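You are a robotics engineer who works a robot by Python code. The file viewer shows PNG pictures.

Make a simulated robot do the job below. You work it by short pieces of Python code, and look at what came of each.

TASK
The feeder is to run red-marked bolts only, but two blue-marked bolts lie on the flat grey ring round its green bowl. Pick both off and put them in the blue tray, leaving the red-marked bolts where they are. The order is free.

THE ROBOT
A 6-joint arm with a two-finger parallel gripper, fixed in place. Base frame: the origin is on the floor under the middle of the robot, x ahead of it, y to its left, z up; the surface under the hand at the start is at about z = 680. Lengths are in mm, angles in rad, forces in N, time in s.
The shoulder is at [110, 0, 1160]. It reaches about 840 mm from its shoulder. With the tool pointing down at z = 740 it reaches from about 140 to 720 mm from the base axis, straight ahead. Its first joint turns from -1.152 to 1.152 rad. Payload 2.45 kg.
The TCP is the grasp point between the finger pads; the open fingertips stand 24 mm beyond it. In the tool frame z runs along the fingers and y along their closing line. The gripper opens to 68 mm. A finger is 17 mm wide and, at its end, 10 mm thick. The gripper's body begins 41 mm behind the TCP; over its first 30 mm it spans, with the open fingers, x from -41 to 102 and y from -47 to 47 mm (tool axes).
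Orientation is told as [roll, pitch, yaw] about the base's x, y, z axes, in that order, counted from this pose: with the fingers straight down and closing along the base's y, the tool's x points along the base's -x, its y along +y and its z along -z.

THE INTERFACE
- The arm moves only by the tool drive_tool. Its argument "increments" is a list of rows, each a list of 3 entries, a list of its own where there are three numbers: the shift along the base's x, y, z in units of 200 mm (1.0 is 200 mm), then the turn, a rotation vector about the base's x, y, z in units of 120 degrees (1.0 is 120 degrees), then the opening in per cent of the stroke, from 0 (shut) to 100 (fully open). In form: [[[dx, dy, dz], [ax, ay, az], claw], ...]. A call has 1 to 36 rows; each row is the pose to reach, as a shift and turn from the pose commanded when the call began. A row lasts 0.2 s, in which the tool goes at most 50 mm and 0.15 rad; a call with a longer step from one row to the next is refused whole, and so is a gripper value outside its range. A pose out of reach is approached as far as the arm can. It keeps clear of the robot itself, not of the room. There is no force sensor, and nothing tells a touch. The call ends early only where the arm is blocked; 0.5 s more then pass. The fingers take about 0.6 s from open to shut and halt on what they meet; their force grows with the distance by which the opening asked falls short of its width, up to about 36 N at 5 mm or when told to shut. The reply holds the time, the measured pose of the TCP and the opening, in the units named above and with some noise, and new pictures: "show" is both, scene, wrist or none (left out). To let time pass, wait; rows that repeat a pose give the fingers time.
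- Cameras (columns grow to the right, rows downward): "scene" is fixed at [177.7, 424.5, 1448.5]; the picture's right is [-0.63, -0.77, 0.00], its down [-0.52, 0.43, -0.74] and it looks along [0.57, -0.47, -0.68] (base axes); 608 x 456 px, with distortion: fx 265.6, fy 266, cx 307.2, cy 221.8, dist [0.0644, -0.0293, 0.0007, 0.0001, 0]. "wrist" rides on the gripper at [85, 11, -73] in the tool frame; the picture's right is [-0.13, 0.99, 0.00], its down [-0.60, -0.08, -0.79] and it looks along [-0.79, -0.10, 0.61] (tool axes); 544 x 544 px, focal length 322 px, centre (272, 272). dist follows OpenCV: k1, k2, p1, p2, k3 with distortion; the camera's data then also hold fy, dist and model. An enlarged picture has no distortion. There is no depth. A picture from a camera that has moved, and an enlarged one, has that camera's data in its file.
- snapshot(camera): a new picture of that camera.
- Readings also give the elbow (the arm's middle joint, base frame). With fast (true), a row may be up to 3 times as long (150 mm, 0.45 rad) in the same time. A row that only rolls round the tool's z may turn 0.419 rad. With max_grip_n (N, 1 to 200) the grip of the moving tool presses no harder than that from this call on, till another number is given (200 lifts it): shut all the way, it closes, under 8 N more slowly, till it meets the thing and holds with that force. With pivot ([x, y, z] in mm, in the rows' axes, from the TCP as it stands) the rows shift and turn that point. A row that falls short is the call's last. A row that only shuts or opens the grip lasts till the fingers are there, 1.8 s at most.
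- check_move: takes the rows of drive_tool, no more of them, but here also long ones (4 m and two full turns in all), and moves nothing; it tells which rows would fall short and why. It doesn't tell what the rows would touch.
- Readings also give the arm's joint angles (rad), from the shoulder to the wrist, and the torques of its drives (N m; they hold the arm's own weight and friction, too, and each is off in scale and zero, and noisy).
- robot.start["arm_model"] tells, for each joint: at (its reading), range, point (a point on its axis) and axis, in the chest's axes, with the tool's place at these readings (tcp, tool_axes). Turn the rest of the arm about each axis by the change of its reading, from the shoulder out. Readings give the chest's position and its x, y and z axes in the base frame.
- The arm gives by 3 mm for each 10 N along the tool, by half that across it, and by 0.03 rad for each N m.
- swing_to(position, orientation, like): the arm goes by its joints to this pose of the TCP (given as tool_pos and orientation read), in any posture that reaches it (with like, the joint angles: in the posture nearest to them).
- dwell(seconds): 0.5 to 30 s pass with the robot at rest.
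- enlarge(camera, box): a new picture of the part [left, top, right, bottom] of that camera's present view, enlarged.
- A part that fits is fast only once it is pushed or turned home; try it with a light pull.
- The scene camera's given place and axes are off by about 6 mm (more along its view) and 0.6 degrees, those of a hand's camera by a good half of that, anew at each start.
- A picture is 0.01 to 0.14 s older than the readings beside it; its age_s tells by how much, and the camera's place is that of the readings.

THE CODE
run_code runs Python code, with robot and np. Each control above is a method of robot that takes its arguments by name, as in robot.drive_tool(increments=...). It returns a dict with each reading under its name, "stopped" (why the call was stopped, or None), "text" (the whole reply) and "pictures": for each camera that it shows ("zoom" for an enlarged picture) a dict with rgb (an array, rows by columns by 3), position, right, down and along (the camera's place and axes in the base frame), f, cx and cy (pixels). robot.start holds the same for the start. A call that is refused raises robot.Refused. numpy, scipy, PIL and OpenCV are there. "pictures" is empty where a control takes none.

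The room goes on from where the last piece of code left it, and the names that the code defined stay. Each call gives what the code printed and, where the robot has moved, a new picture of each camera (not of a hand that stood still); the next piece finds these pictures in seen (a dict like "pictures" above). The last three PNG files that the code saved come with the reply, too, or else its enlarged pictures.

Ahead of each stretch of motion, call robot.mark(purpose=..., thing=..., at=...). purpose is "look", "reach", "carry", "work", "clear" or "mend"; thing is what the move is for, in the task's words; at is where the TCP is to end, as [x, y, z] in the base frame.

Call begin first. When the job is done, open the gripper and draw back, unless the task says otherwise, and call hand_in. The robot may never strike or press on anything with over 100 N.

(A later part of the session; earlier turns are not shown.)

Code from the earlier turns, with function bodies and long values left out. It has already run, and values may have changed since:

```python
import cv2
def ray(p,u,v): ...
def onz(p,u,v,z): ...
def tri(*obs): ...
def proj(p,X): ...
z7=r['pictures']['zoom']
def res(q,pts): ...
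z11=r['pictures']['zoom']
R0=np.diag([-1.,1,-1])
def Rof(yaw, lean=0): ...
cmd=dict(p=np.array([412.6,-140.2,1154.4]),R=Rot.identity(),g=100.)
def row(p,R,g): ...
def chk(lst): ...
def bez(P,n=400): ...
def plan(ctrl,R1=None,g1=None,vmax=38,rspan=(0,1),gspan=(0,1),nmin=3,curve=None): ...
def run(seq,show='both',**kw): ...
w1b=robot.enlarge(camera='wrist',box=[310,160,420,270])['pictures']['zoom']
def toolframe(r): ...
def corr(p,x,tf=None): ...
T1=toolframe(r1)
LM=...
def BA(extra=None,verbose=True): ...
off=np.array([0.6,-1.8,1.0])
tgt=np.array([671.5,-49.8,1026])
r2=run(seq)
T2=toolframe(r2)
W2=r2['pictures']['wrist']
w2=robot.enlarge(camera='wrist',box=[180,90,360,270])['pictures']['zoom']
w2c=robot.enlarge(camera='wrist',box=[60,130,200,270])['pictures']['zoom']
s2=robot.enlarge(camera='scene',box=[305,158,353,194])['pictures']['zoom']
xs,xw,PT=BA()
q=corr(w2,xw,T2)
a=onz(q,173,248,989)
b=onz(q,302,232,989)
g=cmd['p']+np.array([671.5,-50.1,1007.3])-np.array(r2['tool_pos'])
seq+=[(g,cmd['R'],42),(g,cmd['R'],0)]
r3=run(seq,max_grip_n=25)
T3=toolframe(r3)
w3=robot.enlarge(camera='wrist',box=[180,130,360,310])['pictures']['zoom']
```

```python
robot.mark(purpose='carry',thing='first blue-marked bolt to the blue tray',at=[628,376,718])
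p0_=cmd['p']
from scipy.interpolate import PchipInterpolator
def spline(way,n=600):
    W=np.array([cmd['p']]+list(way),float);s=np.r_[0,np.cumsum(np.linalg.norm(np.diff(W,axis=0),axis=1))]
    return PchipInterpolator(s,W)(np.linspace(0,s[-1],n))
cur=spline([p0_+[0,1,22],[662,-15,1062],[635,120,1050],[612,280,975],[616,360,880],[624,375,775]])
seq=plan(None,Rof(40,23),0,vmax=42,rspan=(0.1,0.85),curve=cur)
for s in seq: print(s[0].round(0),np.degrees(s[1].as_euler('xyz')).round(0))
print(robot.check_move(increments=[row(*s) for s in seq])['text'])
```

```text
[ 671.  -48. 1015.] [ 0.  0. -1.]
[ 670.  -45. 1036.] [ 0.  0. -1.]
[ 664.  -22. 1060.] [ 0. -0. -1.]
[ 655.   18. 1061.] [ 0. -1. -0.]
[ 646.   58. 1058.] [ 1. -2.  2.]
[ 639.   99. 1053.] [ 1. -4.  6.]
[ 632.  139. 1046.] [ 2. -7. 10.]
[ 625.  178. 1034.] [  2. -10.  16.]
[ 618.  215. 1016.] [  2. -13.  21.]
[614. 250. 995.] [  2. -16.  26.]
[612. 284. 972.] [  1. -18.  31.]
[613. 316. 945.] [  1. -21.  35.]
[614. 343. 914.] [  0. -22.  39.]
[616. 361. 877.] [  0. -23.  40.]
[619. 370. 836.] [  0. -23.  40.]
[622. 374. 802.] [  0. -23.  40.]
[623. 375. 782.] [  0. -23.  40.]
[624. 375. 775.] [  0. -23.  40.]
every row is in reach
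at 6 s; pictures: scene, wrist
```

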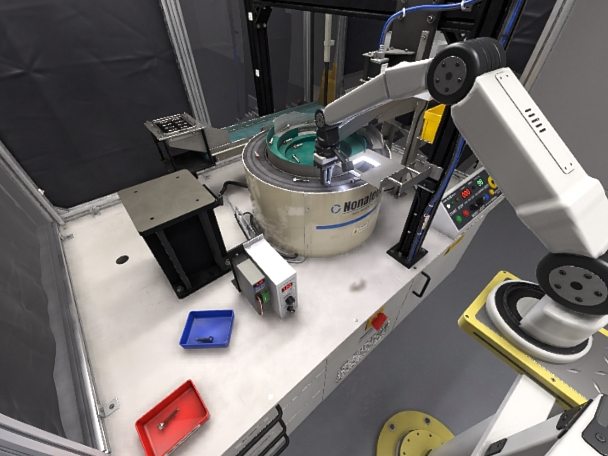

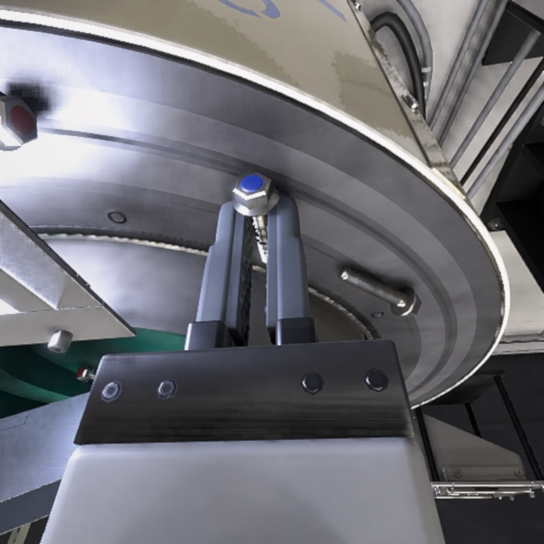

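```python
r4=run(seq); T4=toolframe(r4); W4=r4['pictures']['wrist']
w4=robot.enlarge(camera='wrist',box=[110,20,450,360])['pictures']['zoom']
s4=robot.enlarge(camera='scene',box=[170,280,290,370])['pictures']['zoom']
```

```text
stopped None t 9.7 pos [623.8, 374.1, 773.2] ori [0.001, -0.399, 0.696] w 6.8 cmd [624. 375. 775.] 
 q [-0.621, 1.435, 0.0, 0.979, 0.087, 0.332, -0.152] tq [0.1, -13.64, -0.43, -4.14, -0.15, -0.15, 0.06]
at 10 s; pictures: scene, wrist, 043_zoom.png, 044_zoom.png
```

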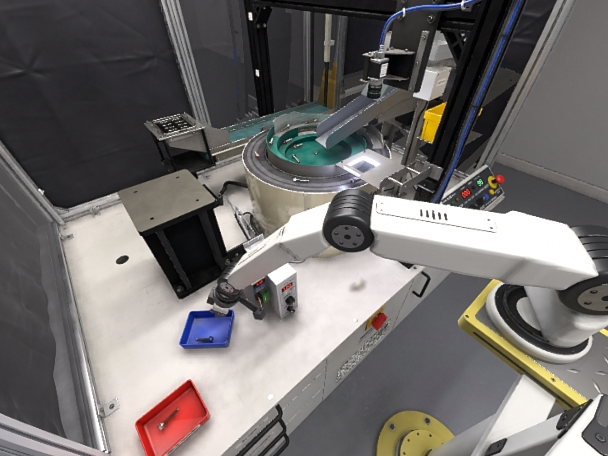

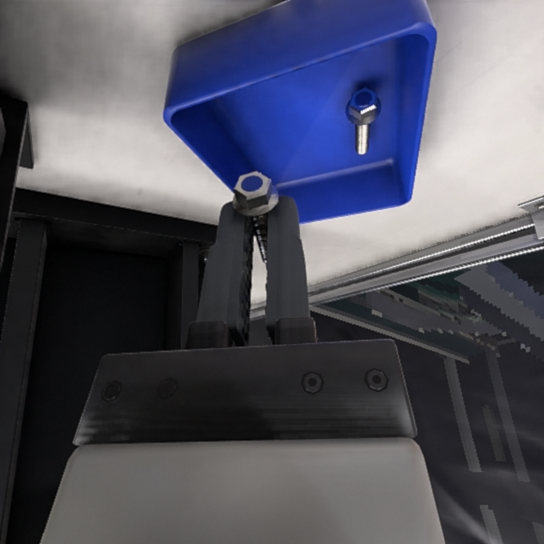

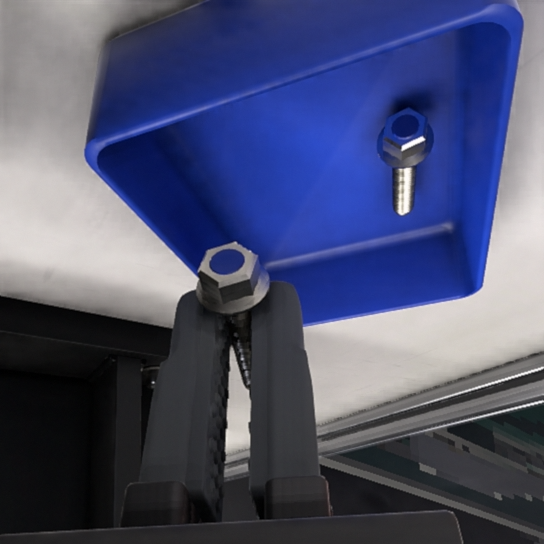

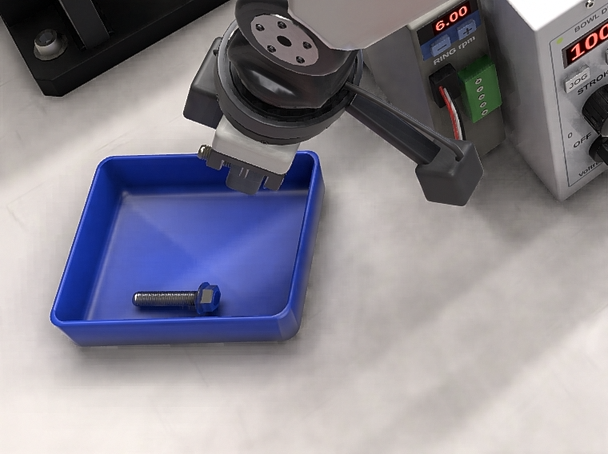

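```python
qs=corr(z11,xs);qw=corr(w4,xw,T4)
c1=tri((qs,505,86),(qw,90,152));c2=tri((qs,456,346),(qw,512,10));c3=tri((qs,84,355),(qw,479,290))
print('rim',c1,c2,c3)
e1=tri((qs,214,319),(qw,403,209));e2=tri((qs,346,317),(qw,405,126));print('old bolt',e1,e2)
print('floor corner',tri((qs,140,352),(qw,449,229)))
zr=np.mean([c1[0][2],c2[0][2],c3[0][2]])
K=np.array([onz(qs,u,v,zr) for u,v in [(160,90),(510,82),(462,350),(76,360)]]);print(K.round(1))
TC=K.mean(0)[:2];uu=(K[0]+K[3]-K[1]-K[2])[:2];print(np.linalg.norm(uu)/2);uu/=np.linalg.norm(uu);vv=np.array([-uu[1],uu[0]]);print(TC,np.degrees(np.arctan2(uu[1],uu[0])),np.linalg.norm(K[0]-K[3]))
for e in (e1,e2): print((e[0][:2]-TC)@uu,(e[0][:2]-TC)@vv)
mk=onz(corr(w3,xw,T3),216,161,989.7);mt=T3[1].T@(mk-T3[0]);print('mark in tool',mt,'now',T4[0]+T4[1]@mt,proj(qw,T4[0]+T4[1]@mt))
```

```text
rim (array([636.4, 338.6, 720.4]), [3.0, 3.0]) (array([564.1, 393.7, 720.7]), [0.3, 0.3]) (array([639.2, 490.5, 718.4]), [2.2, 2.2])
old bolt (array([639.4, 453.2, 693.8]), [1.2, 1.2]) (array([607.3, 417.5, 700. ]), [1.2, 1.2])
floor corner (array([640.6, 477.5, 696. ]), [3.6, 3.6])
[[717.9 433.4 719.8]
 [639.5 334.  719.8]
 [562.4 392.8 719.8]
 [640.9 492.6 719.8]]
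126.77194996158535
[640.19276772 413.20098052] 51.77382353434398 97.16997106120202
30.93166221062047 25.372865685064834
-16.97577195731041 28.49980531437804
mark in tool [18.54115358 -1.48164015 18.07730844] now [617.01727916 366.52607878 749.33812393] [229.55919034 261.34653624]
at 10 s; pictures: none, as the robot has not moved
```

```python
for z in (688,694,700,706):
    a=onz(qw,377,143,z);b=onz(qw,434,138,z);print(z,'flange width',np.linalg.norm(a-b).round(2))
Rp=Rof(42,18);Rm=Rp.as_matrix()@R0
gp=TC-29*uu-21*vv
low=min((Rm@[18.5,0,25.5])[2],(Rm@[11,0,27])[2])
tcp=np.r_[gp-(Rm@[0,0,18.5])[:2],690.5+1-low];print(tcp,low)
goal=tcp+np.array([0.2,0.6,1.2])
seq=plan([[goal[0],goal[1],750],goal],Rp,0,vmax=16,rspan=(0,0.8))
print(robot.check_move(increments=[row(*s) for s in seq])['text'])
```

```text
688 flange width 17.77
694 flange width 16.87
700 flange width 15.98
706 flange width 15.08
[634.49715311 373.59991627 721.46875556] -29.968755561462945
every row is in reach
at 10 s; pictures: scene, wrist
```

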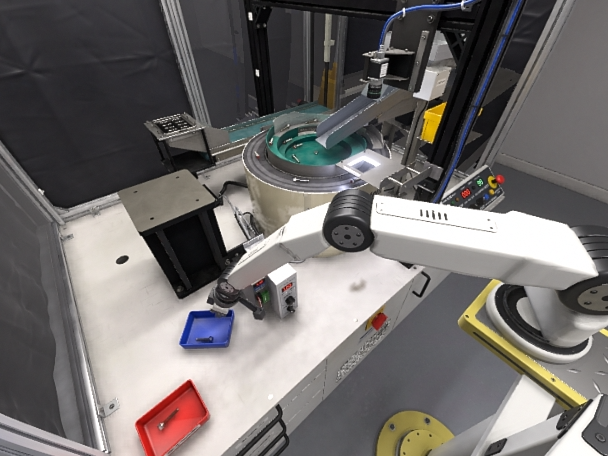

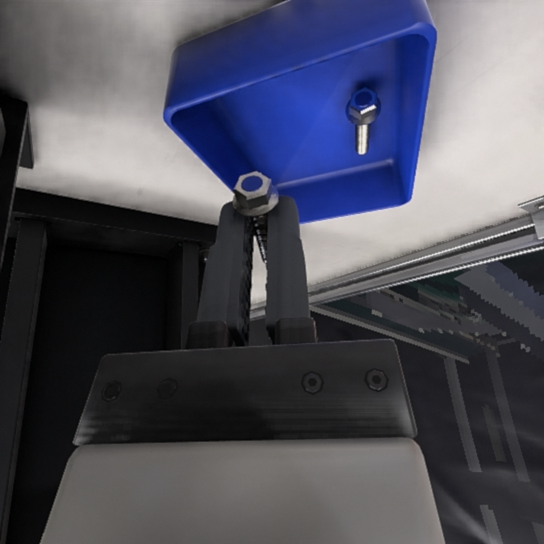

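```python
goal=np.array([636.0,375.5,720.5])
seq=plan([[goal[0],goal[1],750],goal],Rp,0,vmax=16,rspan=(0,0.8))
r5=run(seq); T5=toolframe(r5); W5=r5['pictures']['wrist']
w5=robot.enlarge(camera='wrist',box=[110,60,450,400])['pictures']['zoom']
s5=robot.enlarge(camera='scene',box=[175,295,265,362])['pictures']['zoom']
```

```text
stopped None t 11.3 pos [636.0, 375.0, 720.8] ori [-0.007, -0.317, 0.731] w 6.8 cmd [636.  375.5 720.5] 
 q [-0.611, 1.71, 0.0, 0.559, 0.061, 0.56, -0.168] tq [0.72, -14.6, -0.34, -4.19, 0.04, -0.26, -0.04]
at 11 s; pictures: scene, wrist, 049_zoom.png, 050_zoom.png
```

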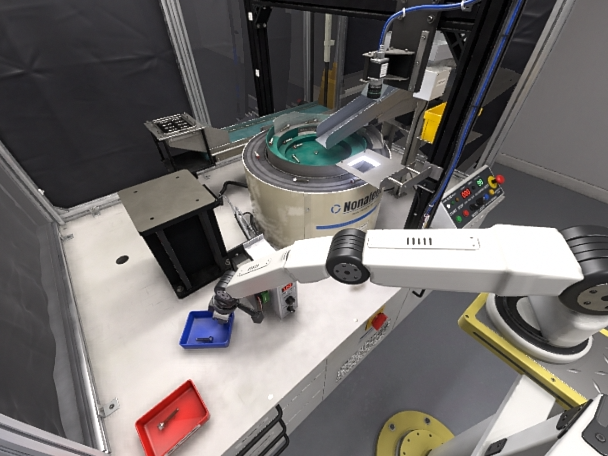

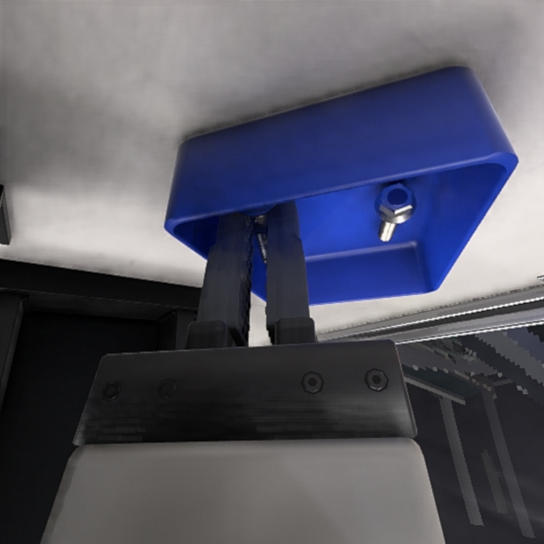

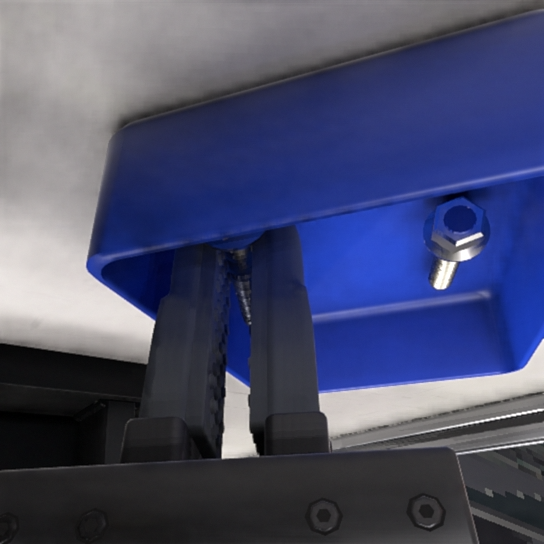

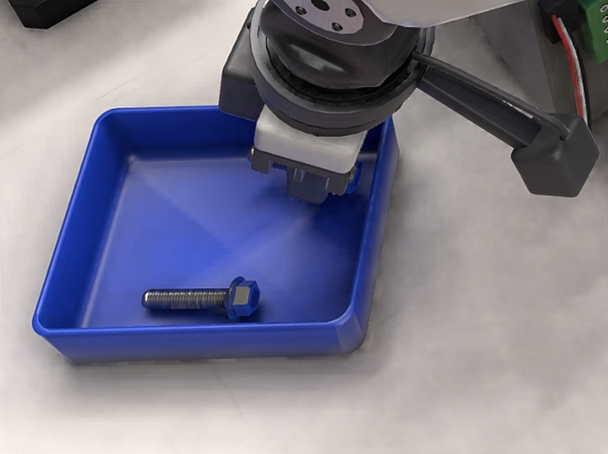

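```python
q5=corr(w5,xw,T5)
print('mark',tri((qw,405,126),(q5,460,218)),tri((qw,405,126),(q5,460,218),(qs,346,317)))
print('tip',tri((qw,403,208),(q5,440,283)),tri((qw,403,208),(q5,440,283),(qs,214,319)))
print('rim',tri((qw,90,152),(q5,91,266)),tri((qw,479,290),(q5,520,367)))
print('low point',(T5[0]+T5[1]@[18.5,0,25.5]).round(1))
# second bolt from the three hand views
wA=corr(w1b,xw,T1)
At=PT['Atip'];Af=(onz(wA,410,240,990.3)+onz(wA,332,348,990.3))/2
Am=onz(corr(z7,xs),228,212,990.5)
print('A tip',At,'flange',Af,'mark',Am,np.degrees(np.arctan2(*(Af-At)[[1,0]])),np.degrees(np.arctan2(*(Am-At)[[1,0]])))
```

```text
mark (array([610.8, 424.4, 692.2]), [0.4, 0.4]) (array([607.6, 418. , 697.8]), [1.0, 1.8, 2.0])
tip (array([641. , 457.2, 689.7]), [0.2, 0.2]) (array([639.4, 453.6, 692.4]), [0.8, 1.4, 2.0])
rim (array([640.9, 342.5, 713.9]), [0.2, 0.2]) (array([642.4, 500. , 712.7]), [0.3, 0.3])
low point [628.9 368.4 690.8]
A tip [712.88213566 -16.40101111 986.35599972] flange [738.32577615  14.40816216 990.3       ] mark [741.26412807  20.83604662 990.5       ] 50.448530093068335 52.6854408692374
at 11 s; pictures: none, as the robot has not moved
```

```python
g=cmd['p']+[0,0,-4.5]
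run([(g,cmd['R'],0)],show='none')
robot.mark(purpose='clear',thing='first blue-marked bolt',at=[626,370,780])
g=cmd['p'].copy()
seq=[(g,cmd['R'],25),(g,cmd['R'],25)]
cmd['g']=25
seq+=plan([[634,374,745],[626,370,780]],None,25,vmax=25)
r6=run(seq);T6=toolframe(r6)
s6=robot.enlarge(camera='scene',box=[175,295,265,362])['pictures']['zoom']
```

```text
stopped None t 11.8 pos [636.8, 376.5, 715.3] ori [-0.007, -0.317, 0.731] w 6.8 cmd [636.  375.5 716. ] 
 q [-0.611, 1.744, 0.0, 0.506, 0.059, 0.578, -0.164] tq [0.42, -13.91, -0.31, -4.5, -0.04, -0.17, -0.04]
stopped None t 13.6 pos [628.1, 371.4, 778.6] ori [0.0, -0.316, 0.73] w 16.8 cmd [626. 370. 780.] 
 q [-0.613, 1.452, 0.0, 0.899, 0.08, 0.478, -0.183] tq [0.18, -14.06, -0.35, -4.29, -0.08, -0.13, 0.02]
at 14 s; pictures: scene, wrist, 054_zoom.png
```

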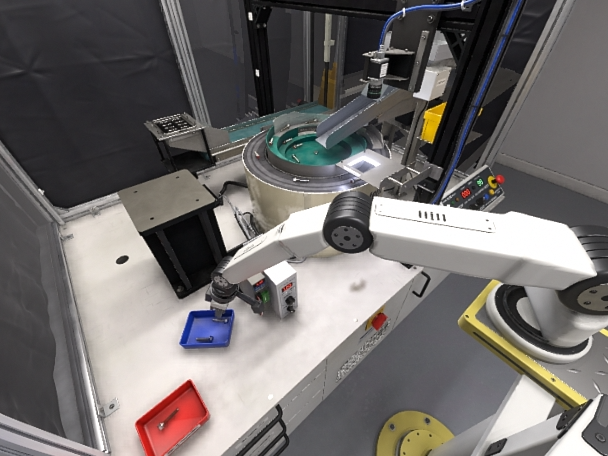

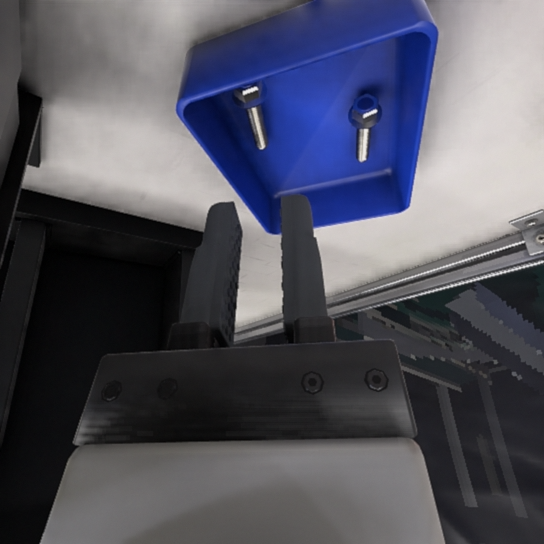

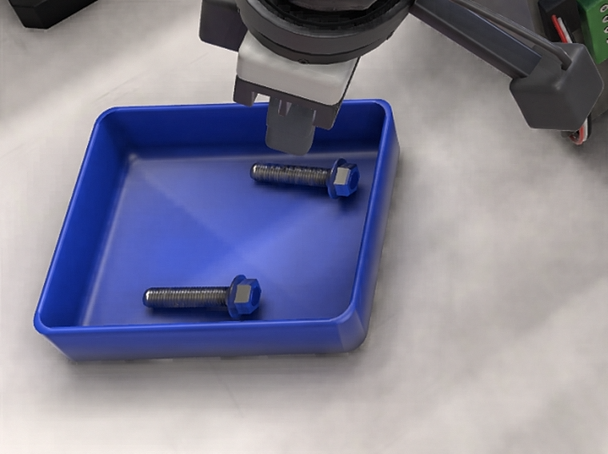

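```python
za=robot.enlarge(camera='scene',box=[290,175,302,184])['pictures']['zoom']
im=za['rgb'].astype(int);b=im[...,2]-im[...,0]
i=np.unravel_index(np.argmax(cv2.GaussianBlur(b.astype(np.float32),(0,0),4)),b.shape);print(i,im[i],'most red',(-b).max())
zb=robot.enlarge(camera='scene',box=[240,105,330,172])['pictures']['zoom']
zc=robot.enlarge(camera='scene',box=[350,155,378,176])['pictures']['zoom']
```

```text
(np.int64(0), np.int64(581)) [ 33 130 119] most red 37
at 14 s; pictures: 056_zoom.png, 057_zoom.png, 058_zoom.png
```

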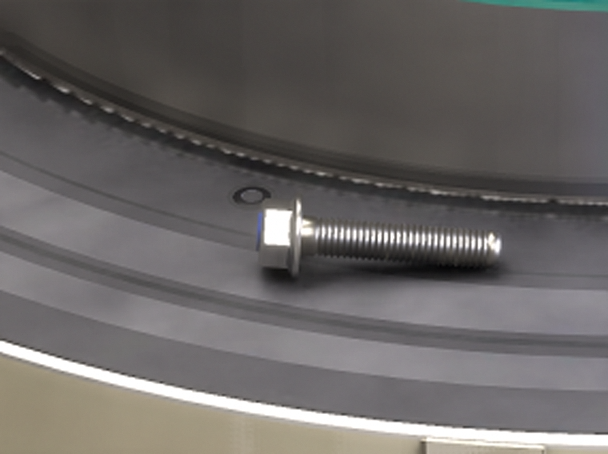

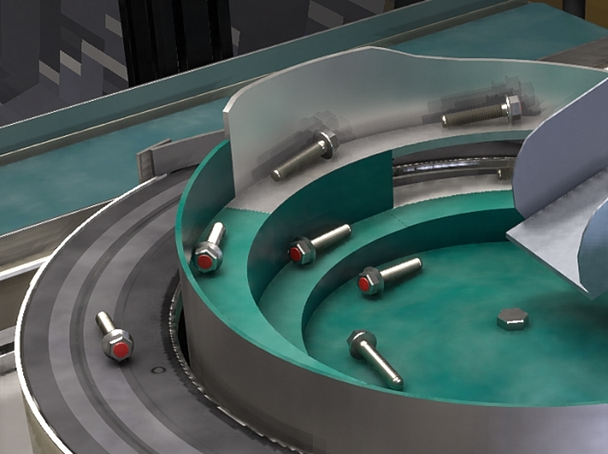

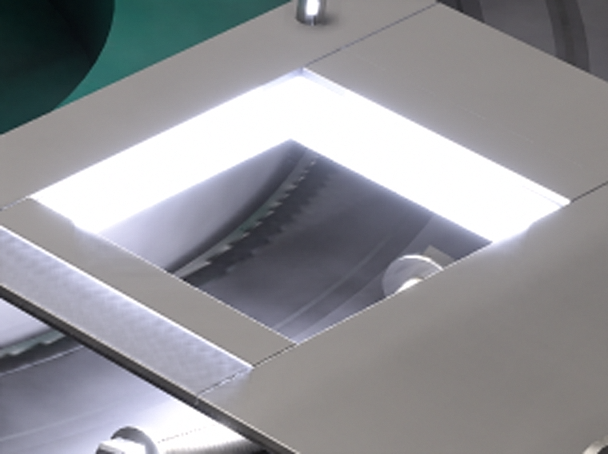

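```python
sub=za['rgb'][205:255,252:268].astype(int);d=sub[...,2]-sub[...,0];i=np.unravel_index(np.argmax(d),d.shape);print('mark pixel',sub[i],'max red excess',(-d).max())
assert d.max()>40
ax=np.array([np.cos(np.radians(50.8)),np.sin(np.radians(50.8))])
GA=np.array([737.7,13.7])-11.5*ax;print(GA)
robot.mark(purpose='reach',thing='second blue-marked bolt',at=[float(GA[0]),float(GA[1]),1007])
cur=spline([[619,358,880],[622,285,975],[665,160,1048],[712,50,1066],[GA[0]-1,GA[1]+3,1052],[GA[0],GA[1]+0.5,1028]])
seq=plan(None,Rof(50.8,0),42,vmax=42,rspan=(0.15,0.88),gspan=(0.1,0.5),curve=cur)
for s in seq: print(s[0].round(0),np.degrees(s[1].as_euler('xyz')).round(0),round(s[2]))
r7=run(seq);T7=toolframe(r7);W7=r7['pictures']['wrist']
w7=robot.enlarge(camera='wrist',box=[180,90,360,270])['pictures']['zoom']
s7=robot.enlarge(camera='scene',box=[280,155,332,194])['pictures']['zoom']
print(proj(corr(w7,xw,T7),At),proj(corr(w7,xw,T7),Af))
```

```text
mark pixel [ 95 105 167] max red excess 11
[730.43166302   4.78813838]
[625. 370. 787.] [ -0. -18.  42.] 25
[623. 369. 807.] [ -0. -18.  42.] 25
[620. 365. 841.] [ -0. -18.  42.] 25
[619. 358. 881.] [ -0. -18.  42.] 28
[619. 340. 917.] [ -0. -17.  42.] 31
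[620. 314. 948.] [ -0. -15.  43.] 34
[622. 284. 976.] [ -0. -13.  44.] 37
[ 629.  252. 1001.] [ -0. -11.  46.] 41
[ 640.  220. 1022.] [-0. -8. 47.] 42
[ 655.  186. 1039.] [-0. -6. 48.] 42
[ 669.  149. 1051.] [-0. -3. 49.] 42
[ 685.  113. 1059.] [-0. -1. 50.] 42
[ 701.   76. 1065.] [-0. -0. 51.] 42
[ 717.   38. 1065.] [ 0.  0. 51.] 42
[ 729.    9. 1054.] [ 0.  0. 51.] 42
[ 730.    5. 1035.] [ 0.  0. 51.] 42
[ 730.    5. 1028.] [ 0.  0. 51.] 42
stopped None t 17.4 pos [730.5, 5.1, 1027.1] ori [-0.002, 0.0, 0.884] w 28.6 cmd [ 730.4    5.3 1028. ] 
 q [-0.009, 1.04, 0.0, 0.881, 0.0, 1.218, -0.876] tq [-0.16, -13.56, -0.26, -4.56, -0.14, 0.01, 0.05]
[206.6368419  113.40061841] [254.9639863  380.01354459]
at 17 s; pictures: scene, wrist, 060_zoom.png, 061_zoom.png
```

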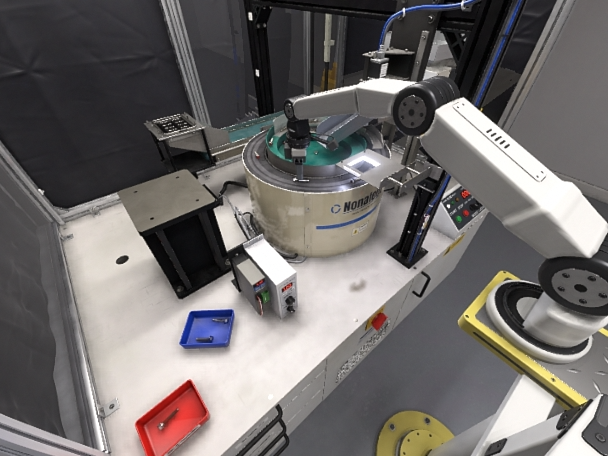

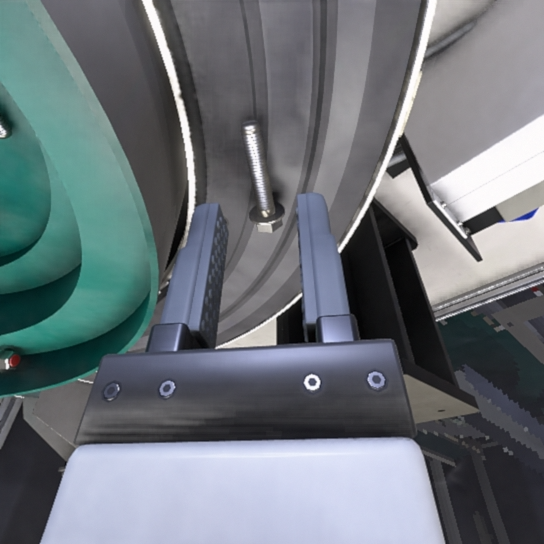

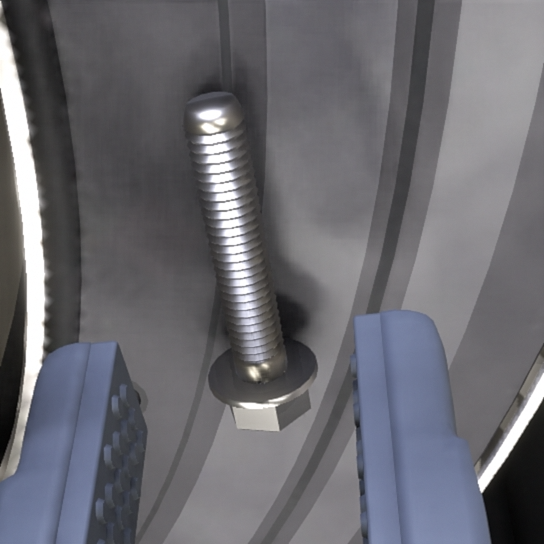

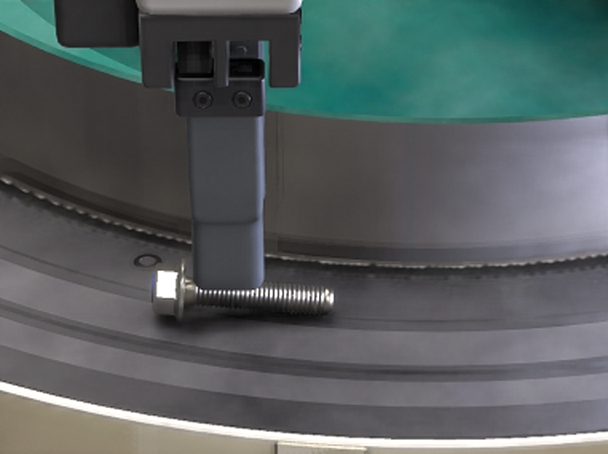

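```python
q7=corr(w7,xw,T7)
fl=onz(q7,263,371,990.2);tp_=onz(q7,212,110,986);print(fl,tp_,'flange w',np.linalg.norm(onz(q7,209,378,990.2)-onz(q7,318,366,990.2)))
d=(fl-tp_)[:2];ang=np.degrees(np.arctan2(d[1],d[0]));d/=np.linalg.norm(d);G=fl[:2]-11.8*d;print(ang,G)
assert np.linalg.norm(G-GA)<4
g=np.r_[G+[0,0.2],1008.0]
seq=plan([np.r_[g[:2],1018],g],Rof(ang,0),42,vmax=10,rspan=(0,0.6))
seq+=[(g,seq[-1][1],42),(g,seq[-1][1],0)]
r8=run(seq);T8=toolframe(r8)
w8=robot.enlarge(camera='wrist',box=[180,120,360,300])['pictures']['zoom']
s8=robot.enlarge(camera='scene',box=[280,155,332,194])['pictures']['zoom']
qq=corr(s6,xs)
for nm,(u,v,z) in dict(b1tip=(253,172,692),b1mark=(355,180,696),oldtip=(146,297,692),oldmark=(256,297,696)).items():
    P=onz(corr(s6,xs),u,v,z);print(nm,P.round(1),((P[:2]-TC)@uu).round(1),((P[:2]-TC)@vv).round(1))
q6=corr(r6['pictures']['wrist'],xw,T6)
for nm,(u,v,z) in dict(b1tip=(263,146,689),b1fl=(251,97,693),oldtip=(362,158,689),oldfl=(365,115,693)).items():
    P=onz(q6,u,v,z);print(nm,P.round(1),((P[:2]-TC)@uu).round(1),((P[:2]-TC)@vv).round(1))
```

```text
[736.23415858  14.11231476 990.2       ] [712.28409251 -16.09728477 986.        ] flange w 16.514834242673764
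51.5927407654406 [728.90344319   4.86566067]
stopped None t 19.7 pos [728.5, 4.2, 1008.2] ori [-0.001, 0.002, 0.898] w 6.7 cmd [ 728.9    5.1 1008. ] 
 q [-0.007, 1.065, 0.0, 0.895, -0.002, 1.182, -0.892] tq [0.34, -13.86, -0.4, -4.85, -0.1, 0.07, 0.01]
b1tip [666.  393.7 692. ] 0.7 -32.3
b1mark [631.6 361.2 696. ] -46.1 -25.4
oldtip [642.8 452.3 692. ] 32.3 22.1
oldmark [611.2 416.9 696. ] -15.0 25.1
b1tip [665.6 400.  689. ] 5.4 -28.2
b1fl [636.9 374.5 693. ] -32.5 -21.4
oldtip [641.6 459.1 689. ] 36.9 27.3
oldfl [614.9 429.6 693. ] -2.8 30.0
at 20 s; pictures: scene, wrist, 064_zoom.png, 065_zoom.png
```

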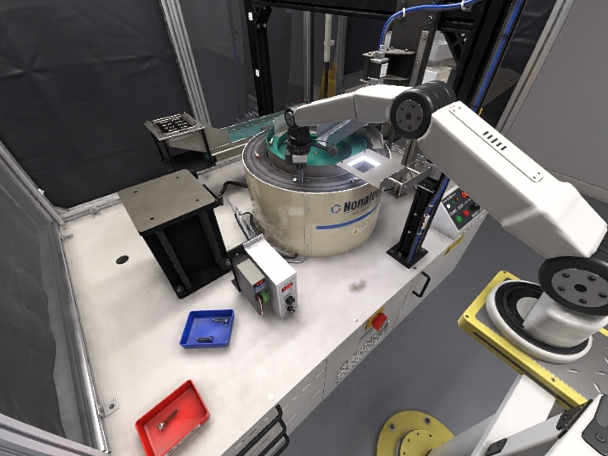

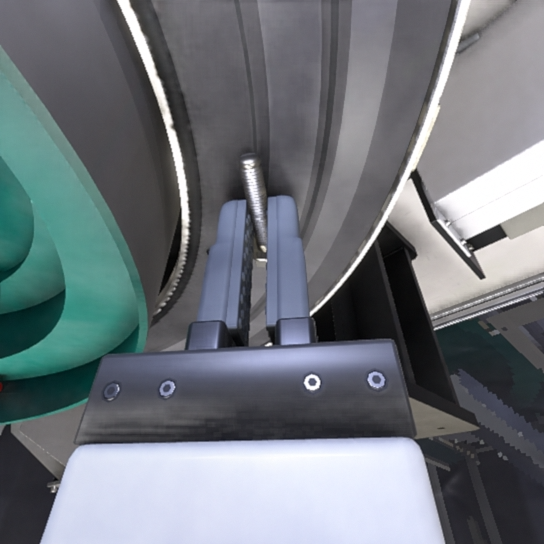

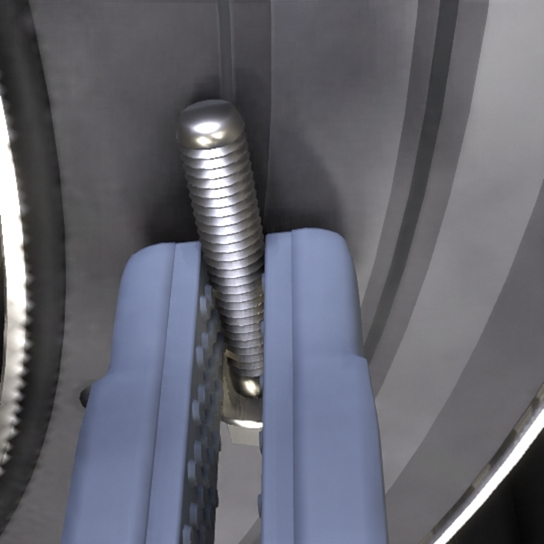

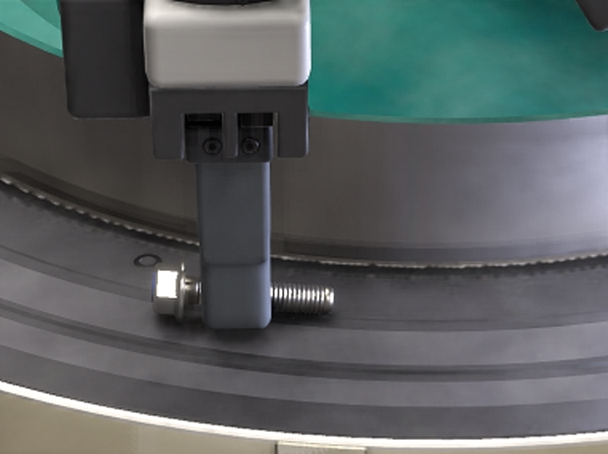

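```python
Rp=Rof(50,19);Rm=Rp.as_matrix()@R0
tipT=T8[1].T@(onz(corr(w8,xw,T8),210,120,986)-T8[0]);print('tip in tool',tipT)
low=(Rm@(tipT+[0,0,4]))[2]
gp=TC-19*uu+1*vv
goal=np.r_[gp-(Rm@[0,0,18.5])[:2],685.5+0.5-low];print(goal,low)
robot.mark(purpose='carry',thing='second blue-marked bolt to the blue tray',at=[float(v) for v in goal])
p0_=cmd['p']
cur=spline([p0_+[-0.5,1,22],[715,42,1060],[668,160,1048],[624,290,975],[617,368,880],[goal[0]-2,goal[1]-2,785],[goal[0],goal[1],745],goal])
seq=plan(None,Rp,0,vmax=42,rspan=(0.12,0.8),curve=cur)
# ease the last part of the descent
seq=seq[:-1]+[((seq[-2][0]+2*goal)/3,Rp,0),seq[-1]]
for s in seq: print(s[0].round(0),np.degrees(s[1].as_euler('xyz')).round(0))
t=robot.check_move(increments=[row(*s) for s in seq])['text'];print(t)
assert 'every row is in reach' in t
r9=run(seq);T9=toolframe(r9)
w9=robot.enlarge(camera='wrist',box=[110,60,450,400])['pictures']['zoom']
s9=robot.enlarge(camera='scene',box=[175,295,265,362])['pictures']['zoom']
```

```text
tip in tool [25.09995227 -0.99509809 22.2512506 ]
[623.77909681 394.27994253 718.99279021] -32.992790208250256
[ 729.    5. 1015.] [ 0.  0. 52.]
[ 728.    7. 1035.] [ 0.  0. 52.]
[ 719.   31. 1057.] [ 0.  0. 52.]
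[ 705.   68. 1059.] [-0. -0. 52.]
[ 689.  105. 1056.] [-0. -1. 52.]
[ 675.  143. 1051.] [-0. -3. 51.]
[ 660.  180. 1043.] [-0. -5. 51.]
[ 647.  215. 1028.] [-0. -7. 51.]
[ 635.  247. 1007.] [ -0. -10.  51.]
[626. 279. 984.] [ -0. -12.  51.]
[622. 310. 958.] [ -0. -15.  50.]
[619. 337. 928.] [ -0. -17.  50.]
[617. 361. 895.] [ -0. -18.  50.]
[618. 376. 858.] [ -0. -19.  50.]
[620. 387. 819.] [  0. -19.  50.]
[622. 393. 779.] [  0. -19.  50.]
[624. 394. 746.] [  0. -19.  50.]
[624. 394. 726.] [  0. -19.  50.]
[624. 394. 721.] [  0. -19.  50.]
[624. 394. 719.] [  0. -19.  50.]
every row is in reach
stopped None t 24.0 pos [624.5, 392.4, 717.4] ori [0.004, -0.327, 0.874] w 6.7 cmd [623.8 394.3 719. ] 
 q [-0.628, 1.735, 0.0, 0.517, 0.148, 0.578, -0.358] tq [0.12, -13.54, -0.41, -4.35, 0.0, -0.3, 0.02]
at 24 s; pictures: scene, wrist, 069_zoom.png, 070_zoom.png
```

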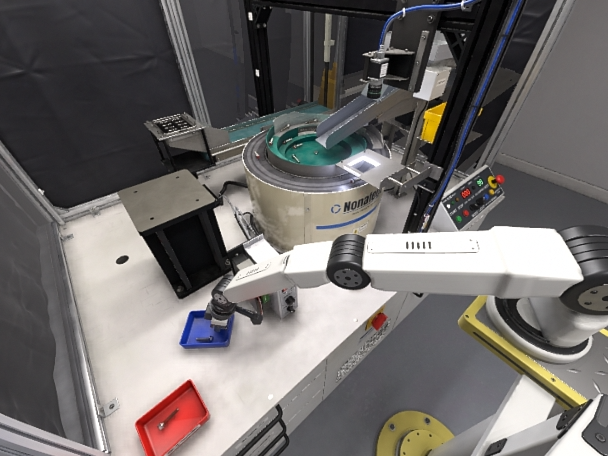

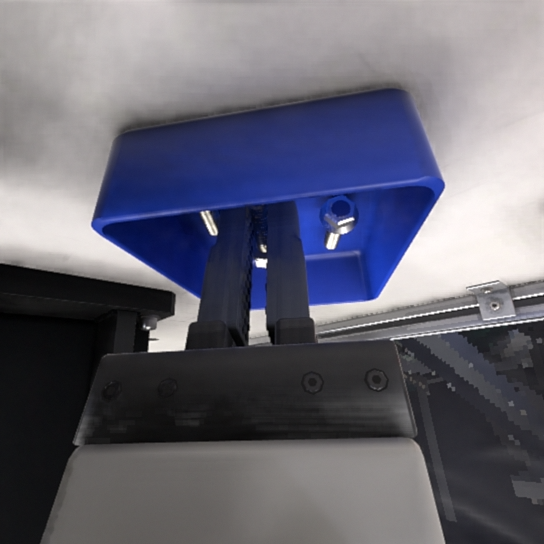

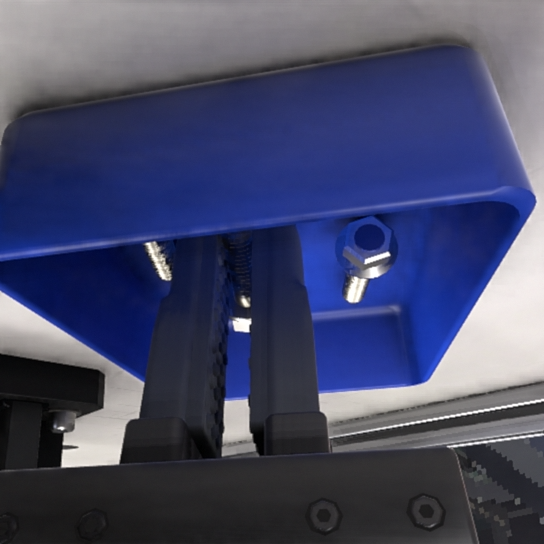

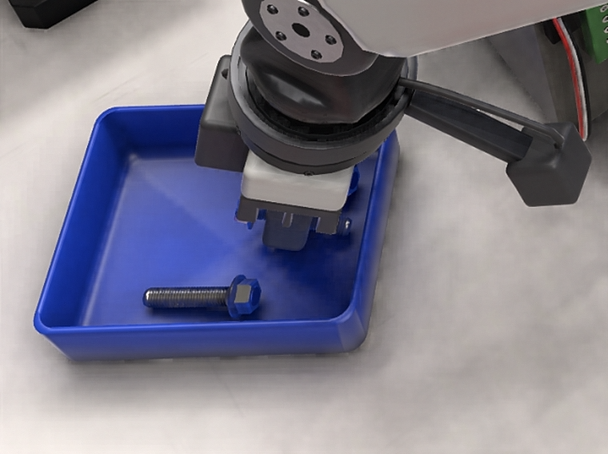

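```python
robot.mark(purpose='clear',thing='second blue-marked bolt',at=[595,365,870])
g=cmd['p'].copy()
seq=[(g,cmd['R'],22),(g,cmd['R'],22)]
cmd['g']=22
seq+=plan([[623,393,770],[612,383,820],[595,365,870]],None,100,vmax=32,gspan=(0.35,0.95))
r10=run(seq);T10=toolframe(r10)
s10=robot.enlarge(camera='scene',box=[175,295,265,362])['pictures']['zoom']
s11=robot.enlarge(camera='scene',box=[230,100,400,230])['pictures']['zoom']
w10=robot.enlarge(camera='wrist',box=[190,20,410,240])['pictures']['zoom']
```

```text
stopped None t 26.7 pos [594.9, 362.6, 869.6] ori [0.001, -0.328, 0.875] w 68.0 cmd [595. 365. 870.] 
 q [-0.618, 1.122, 0.0, 1.283, 0.202, 0.428, -0.429] tq [0.6, -13.67, -0.39, -3.83, 0.03, -0.19, -0.04]
at 27 s; pictures: scene, wrist, 073_zoom.png, 074_zoom.png, 075_zoom.png
```

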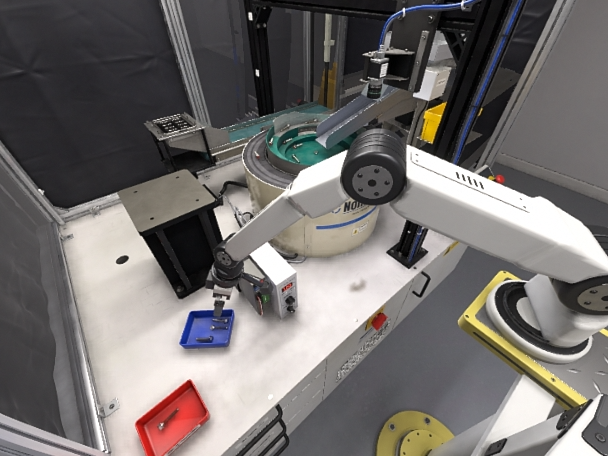

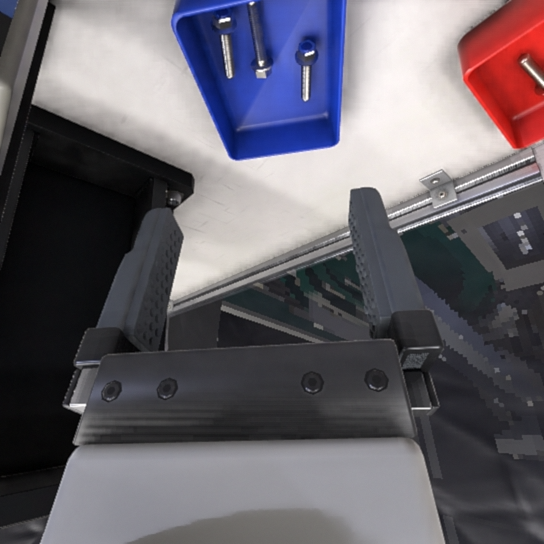

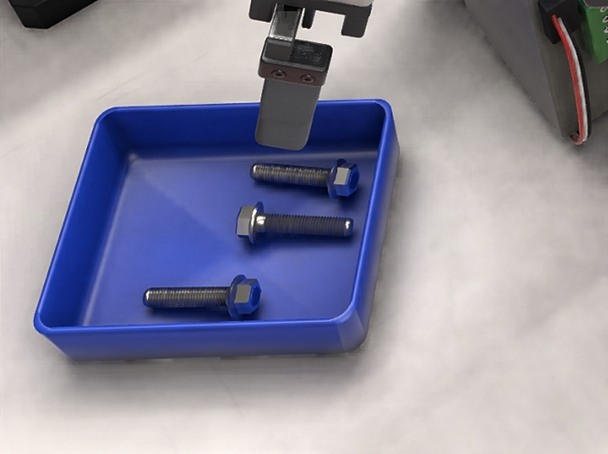

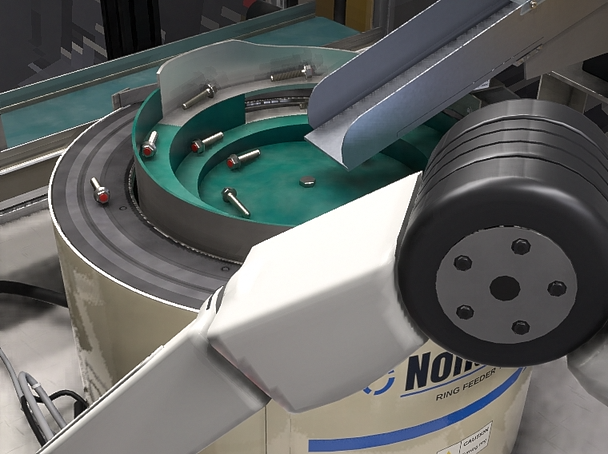

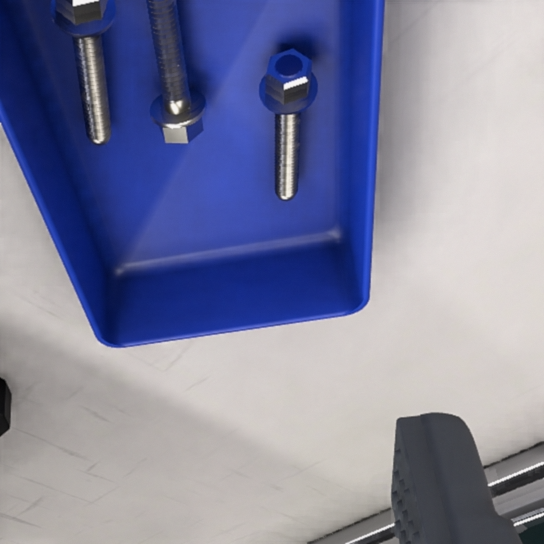

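Request:
hand_in()

```text
Handed in.
```

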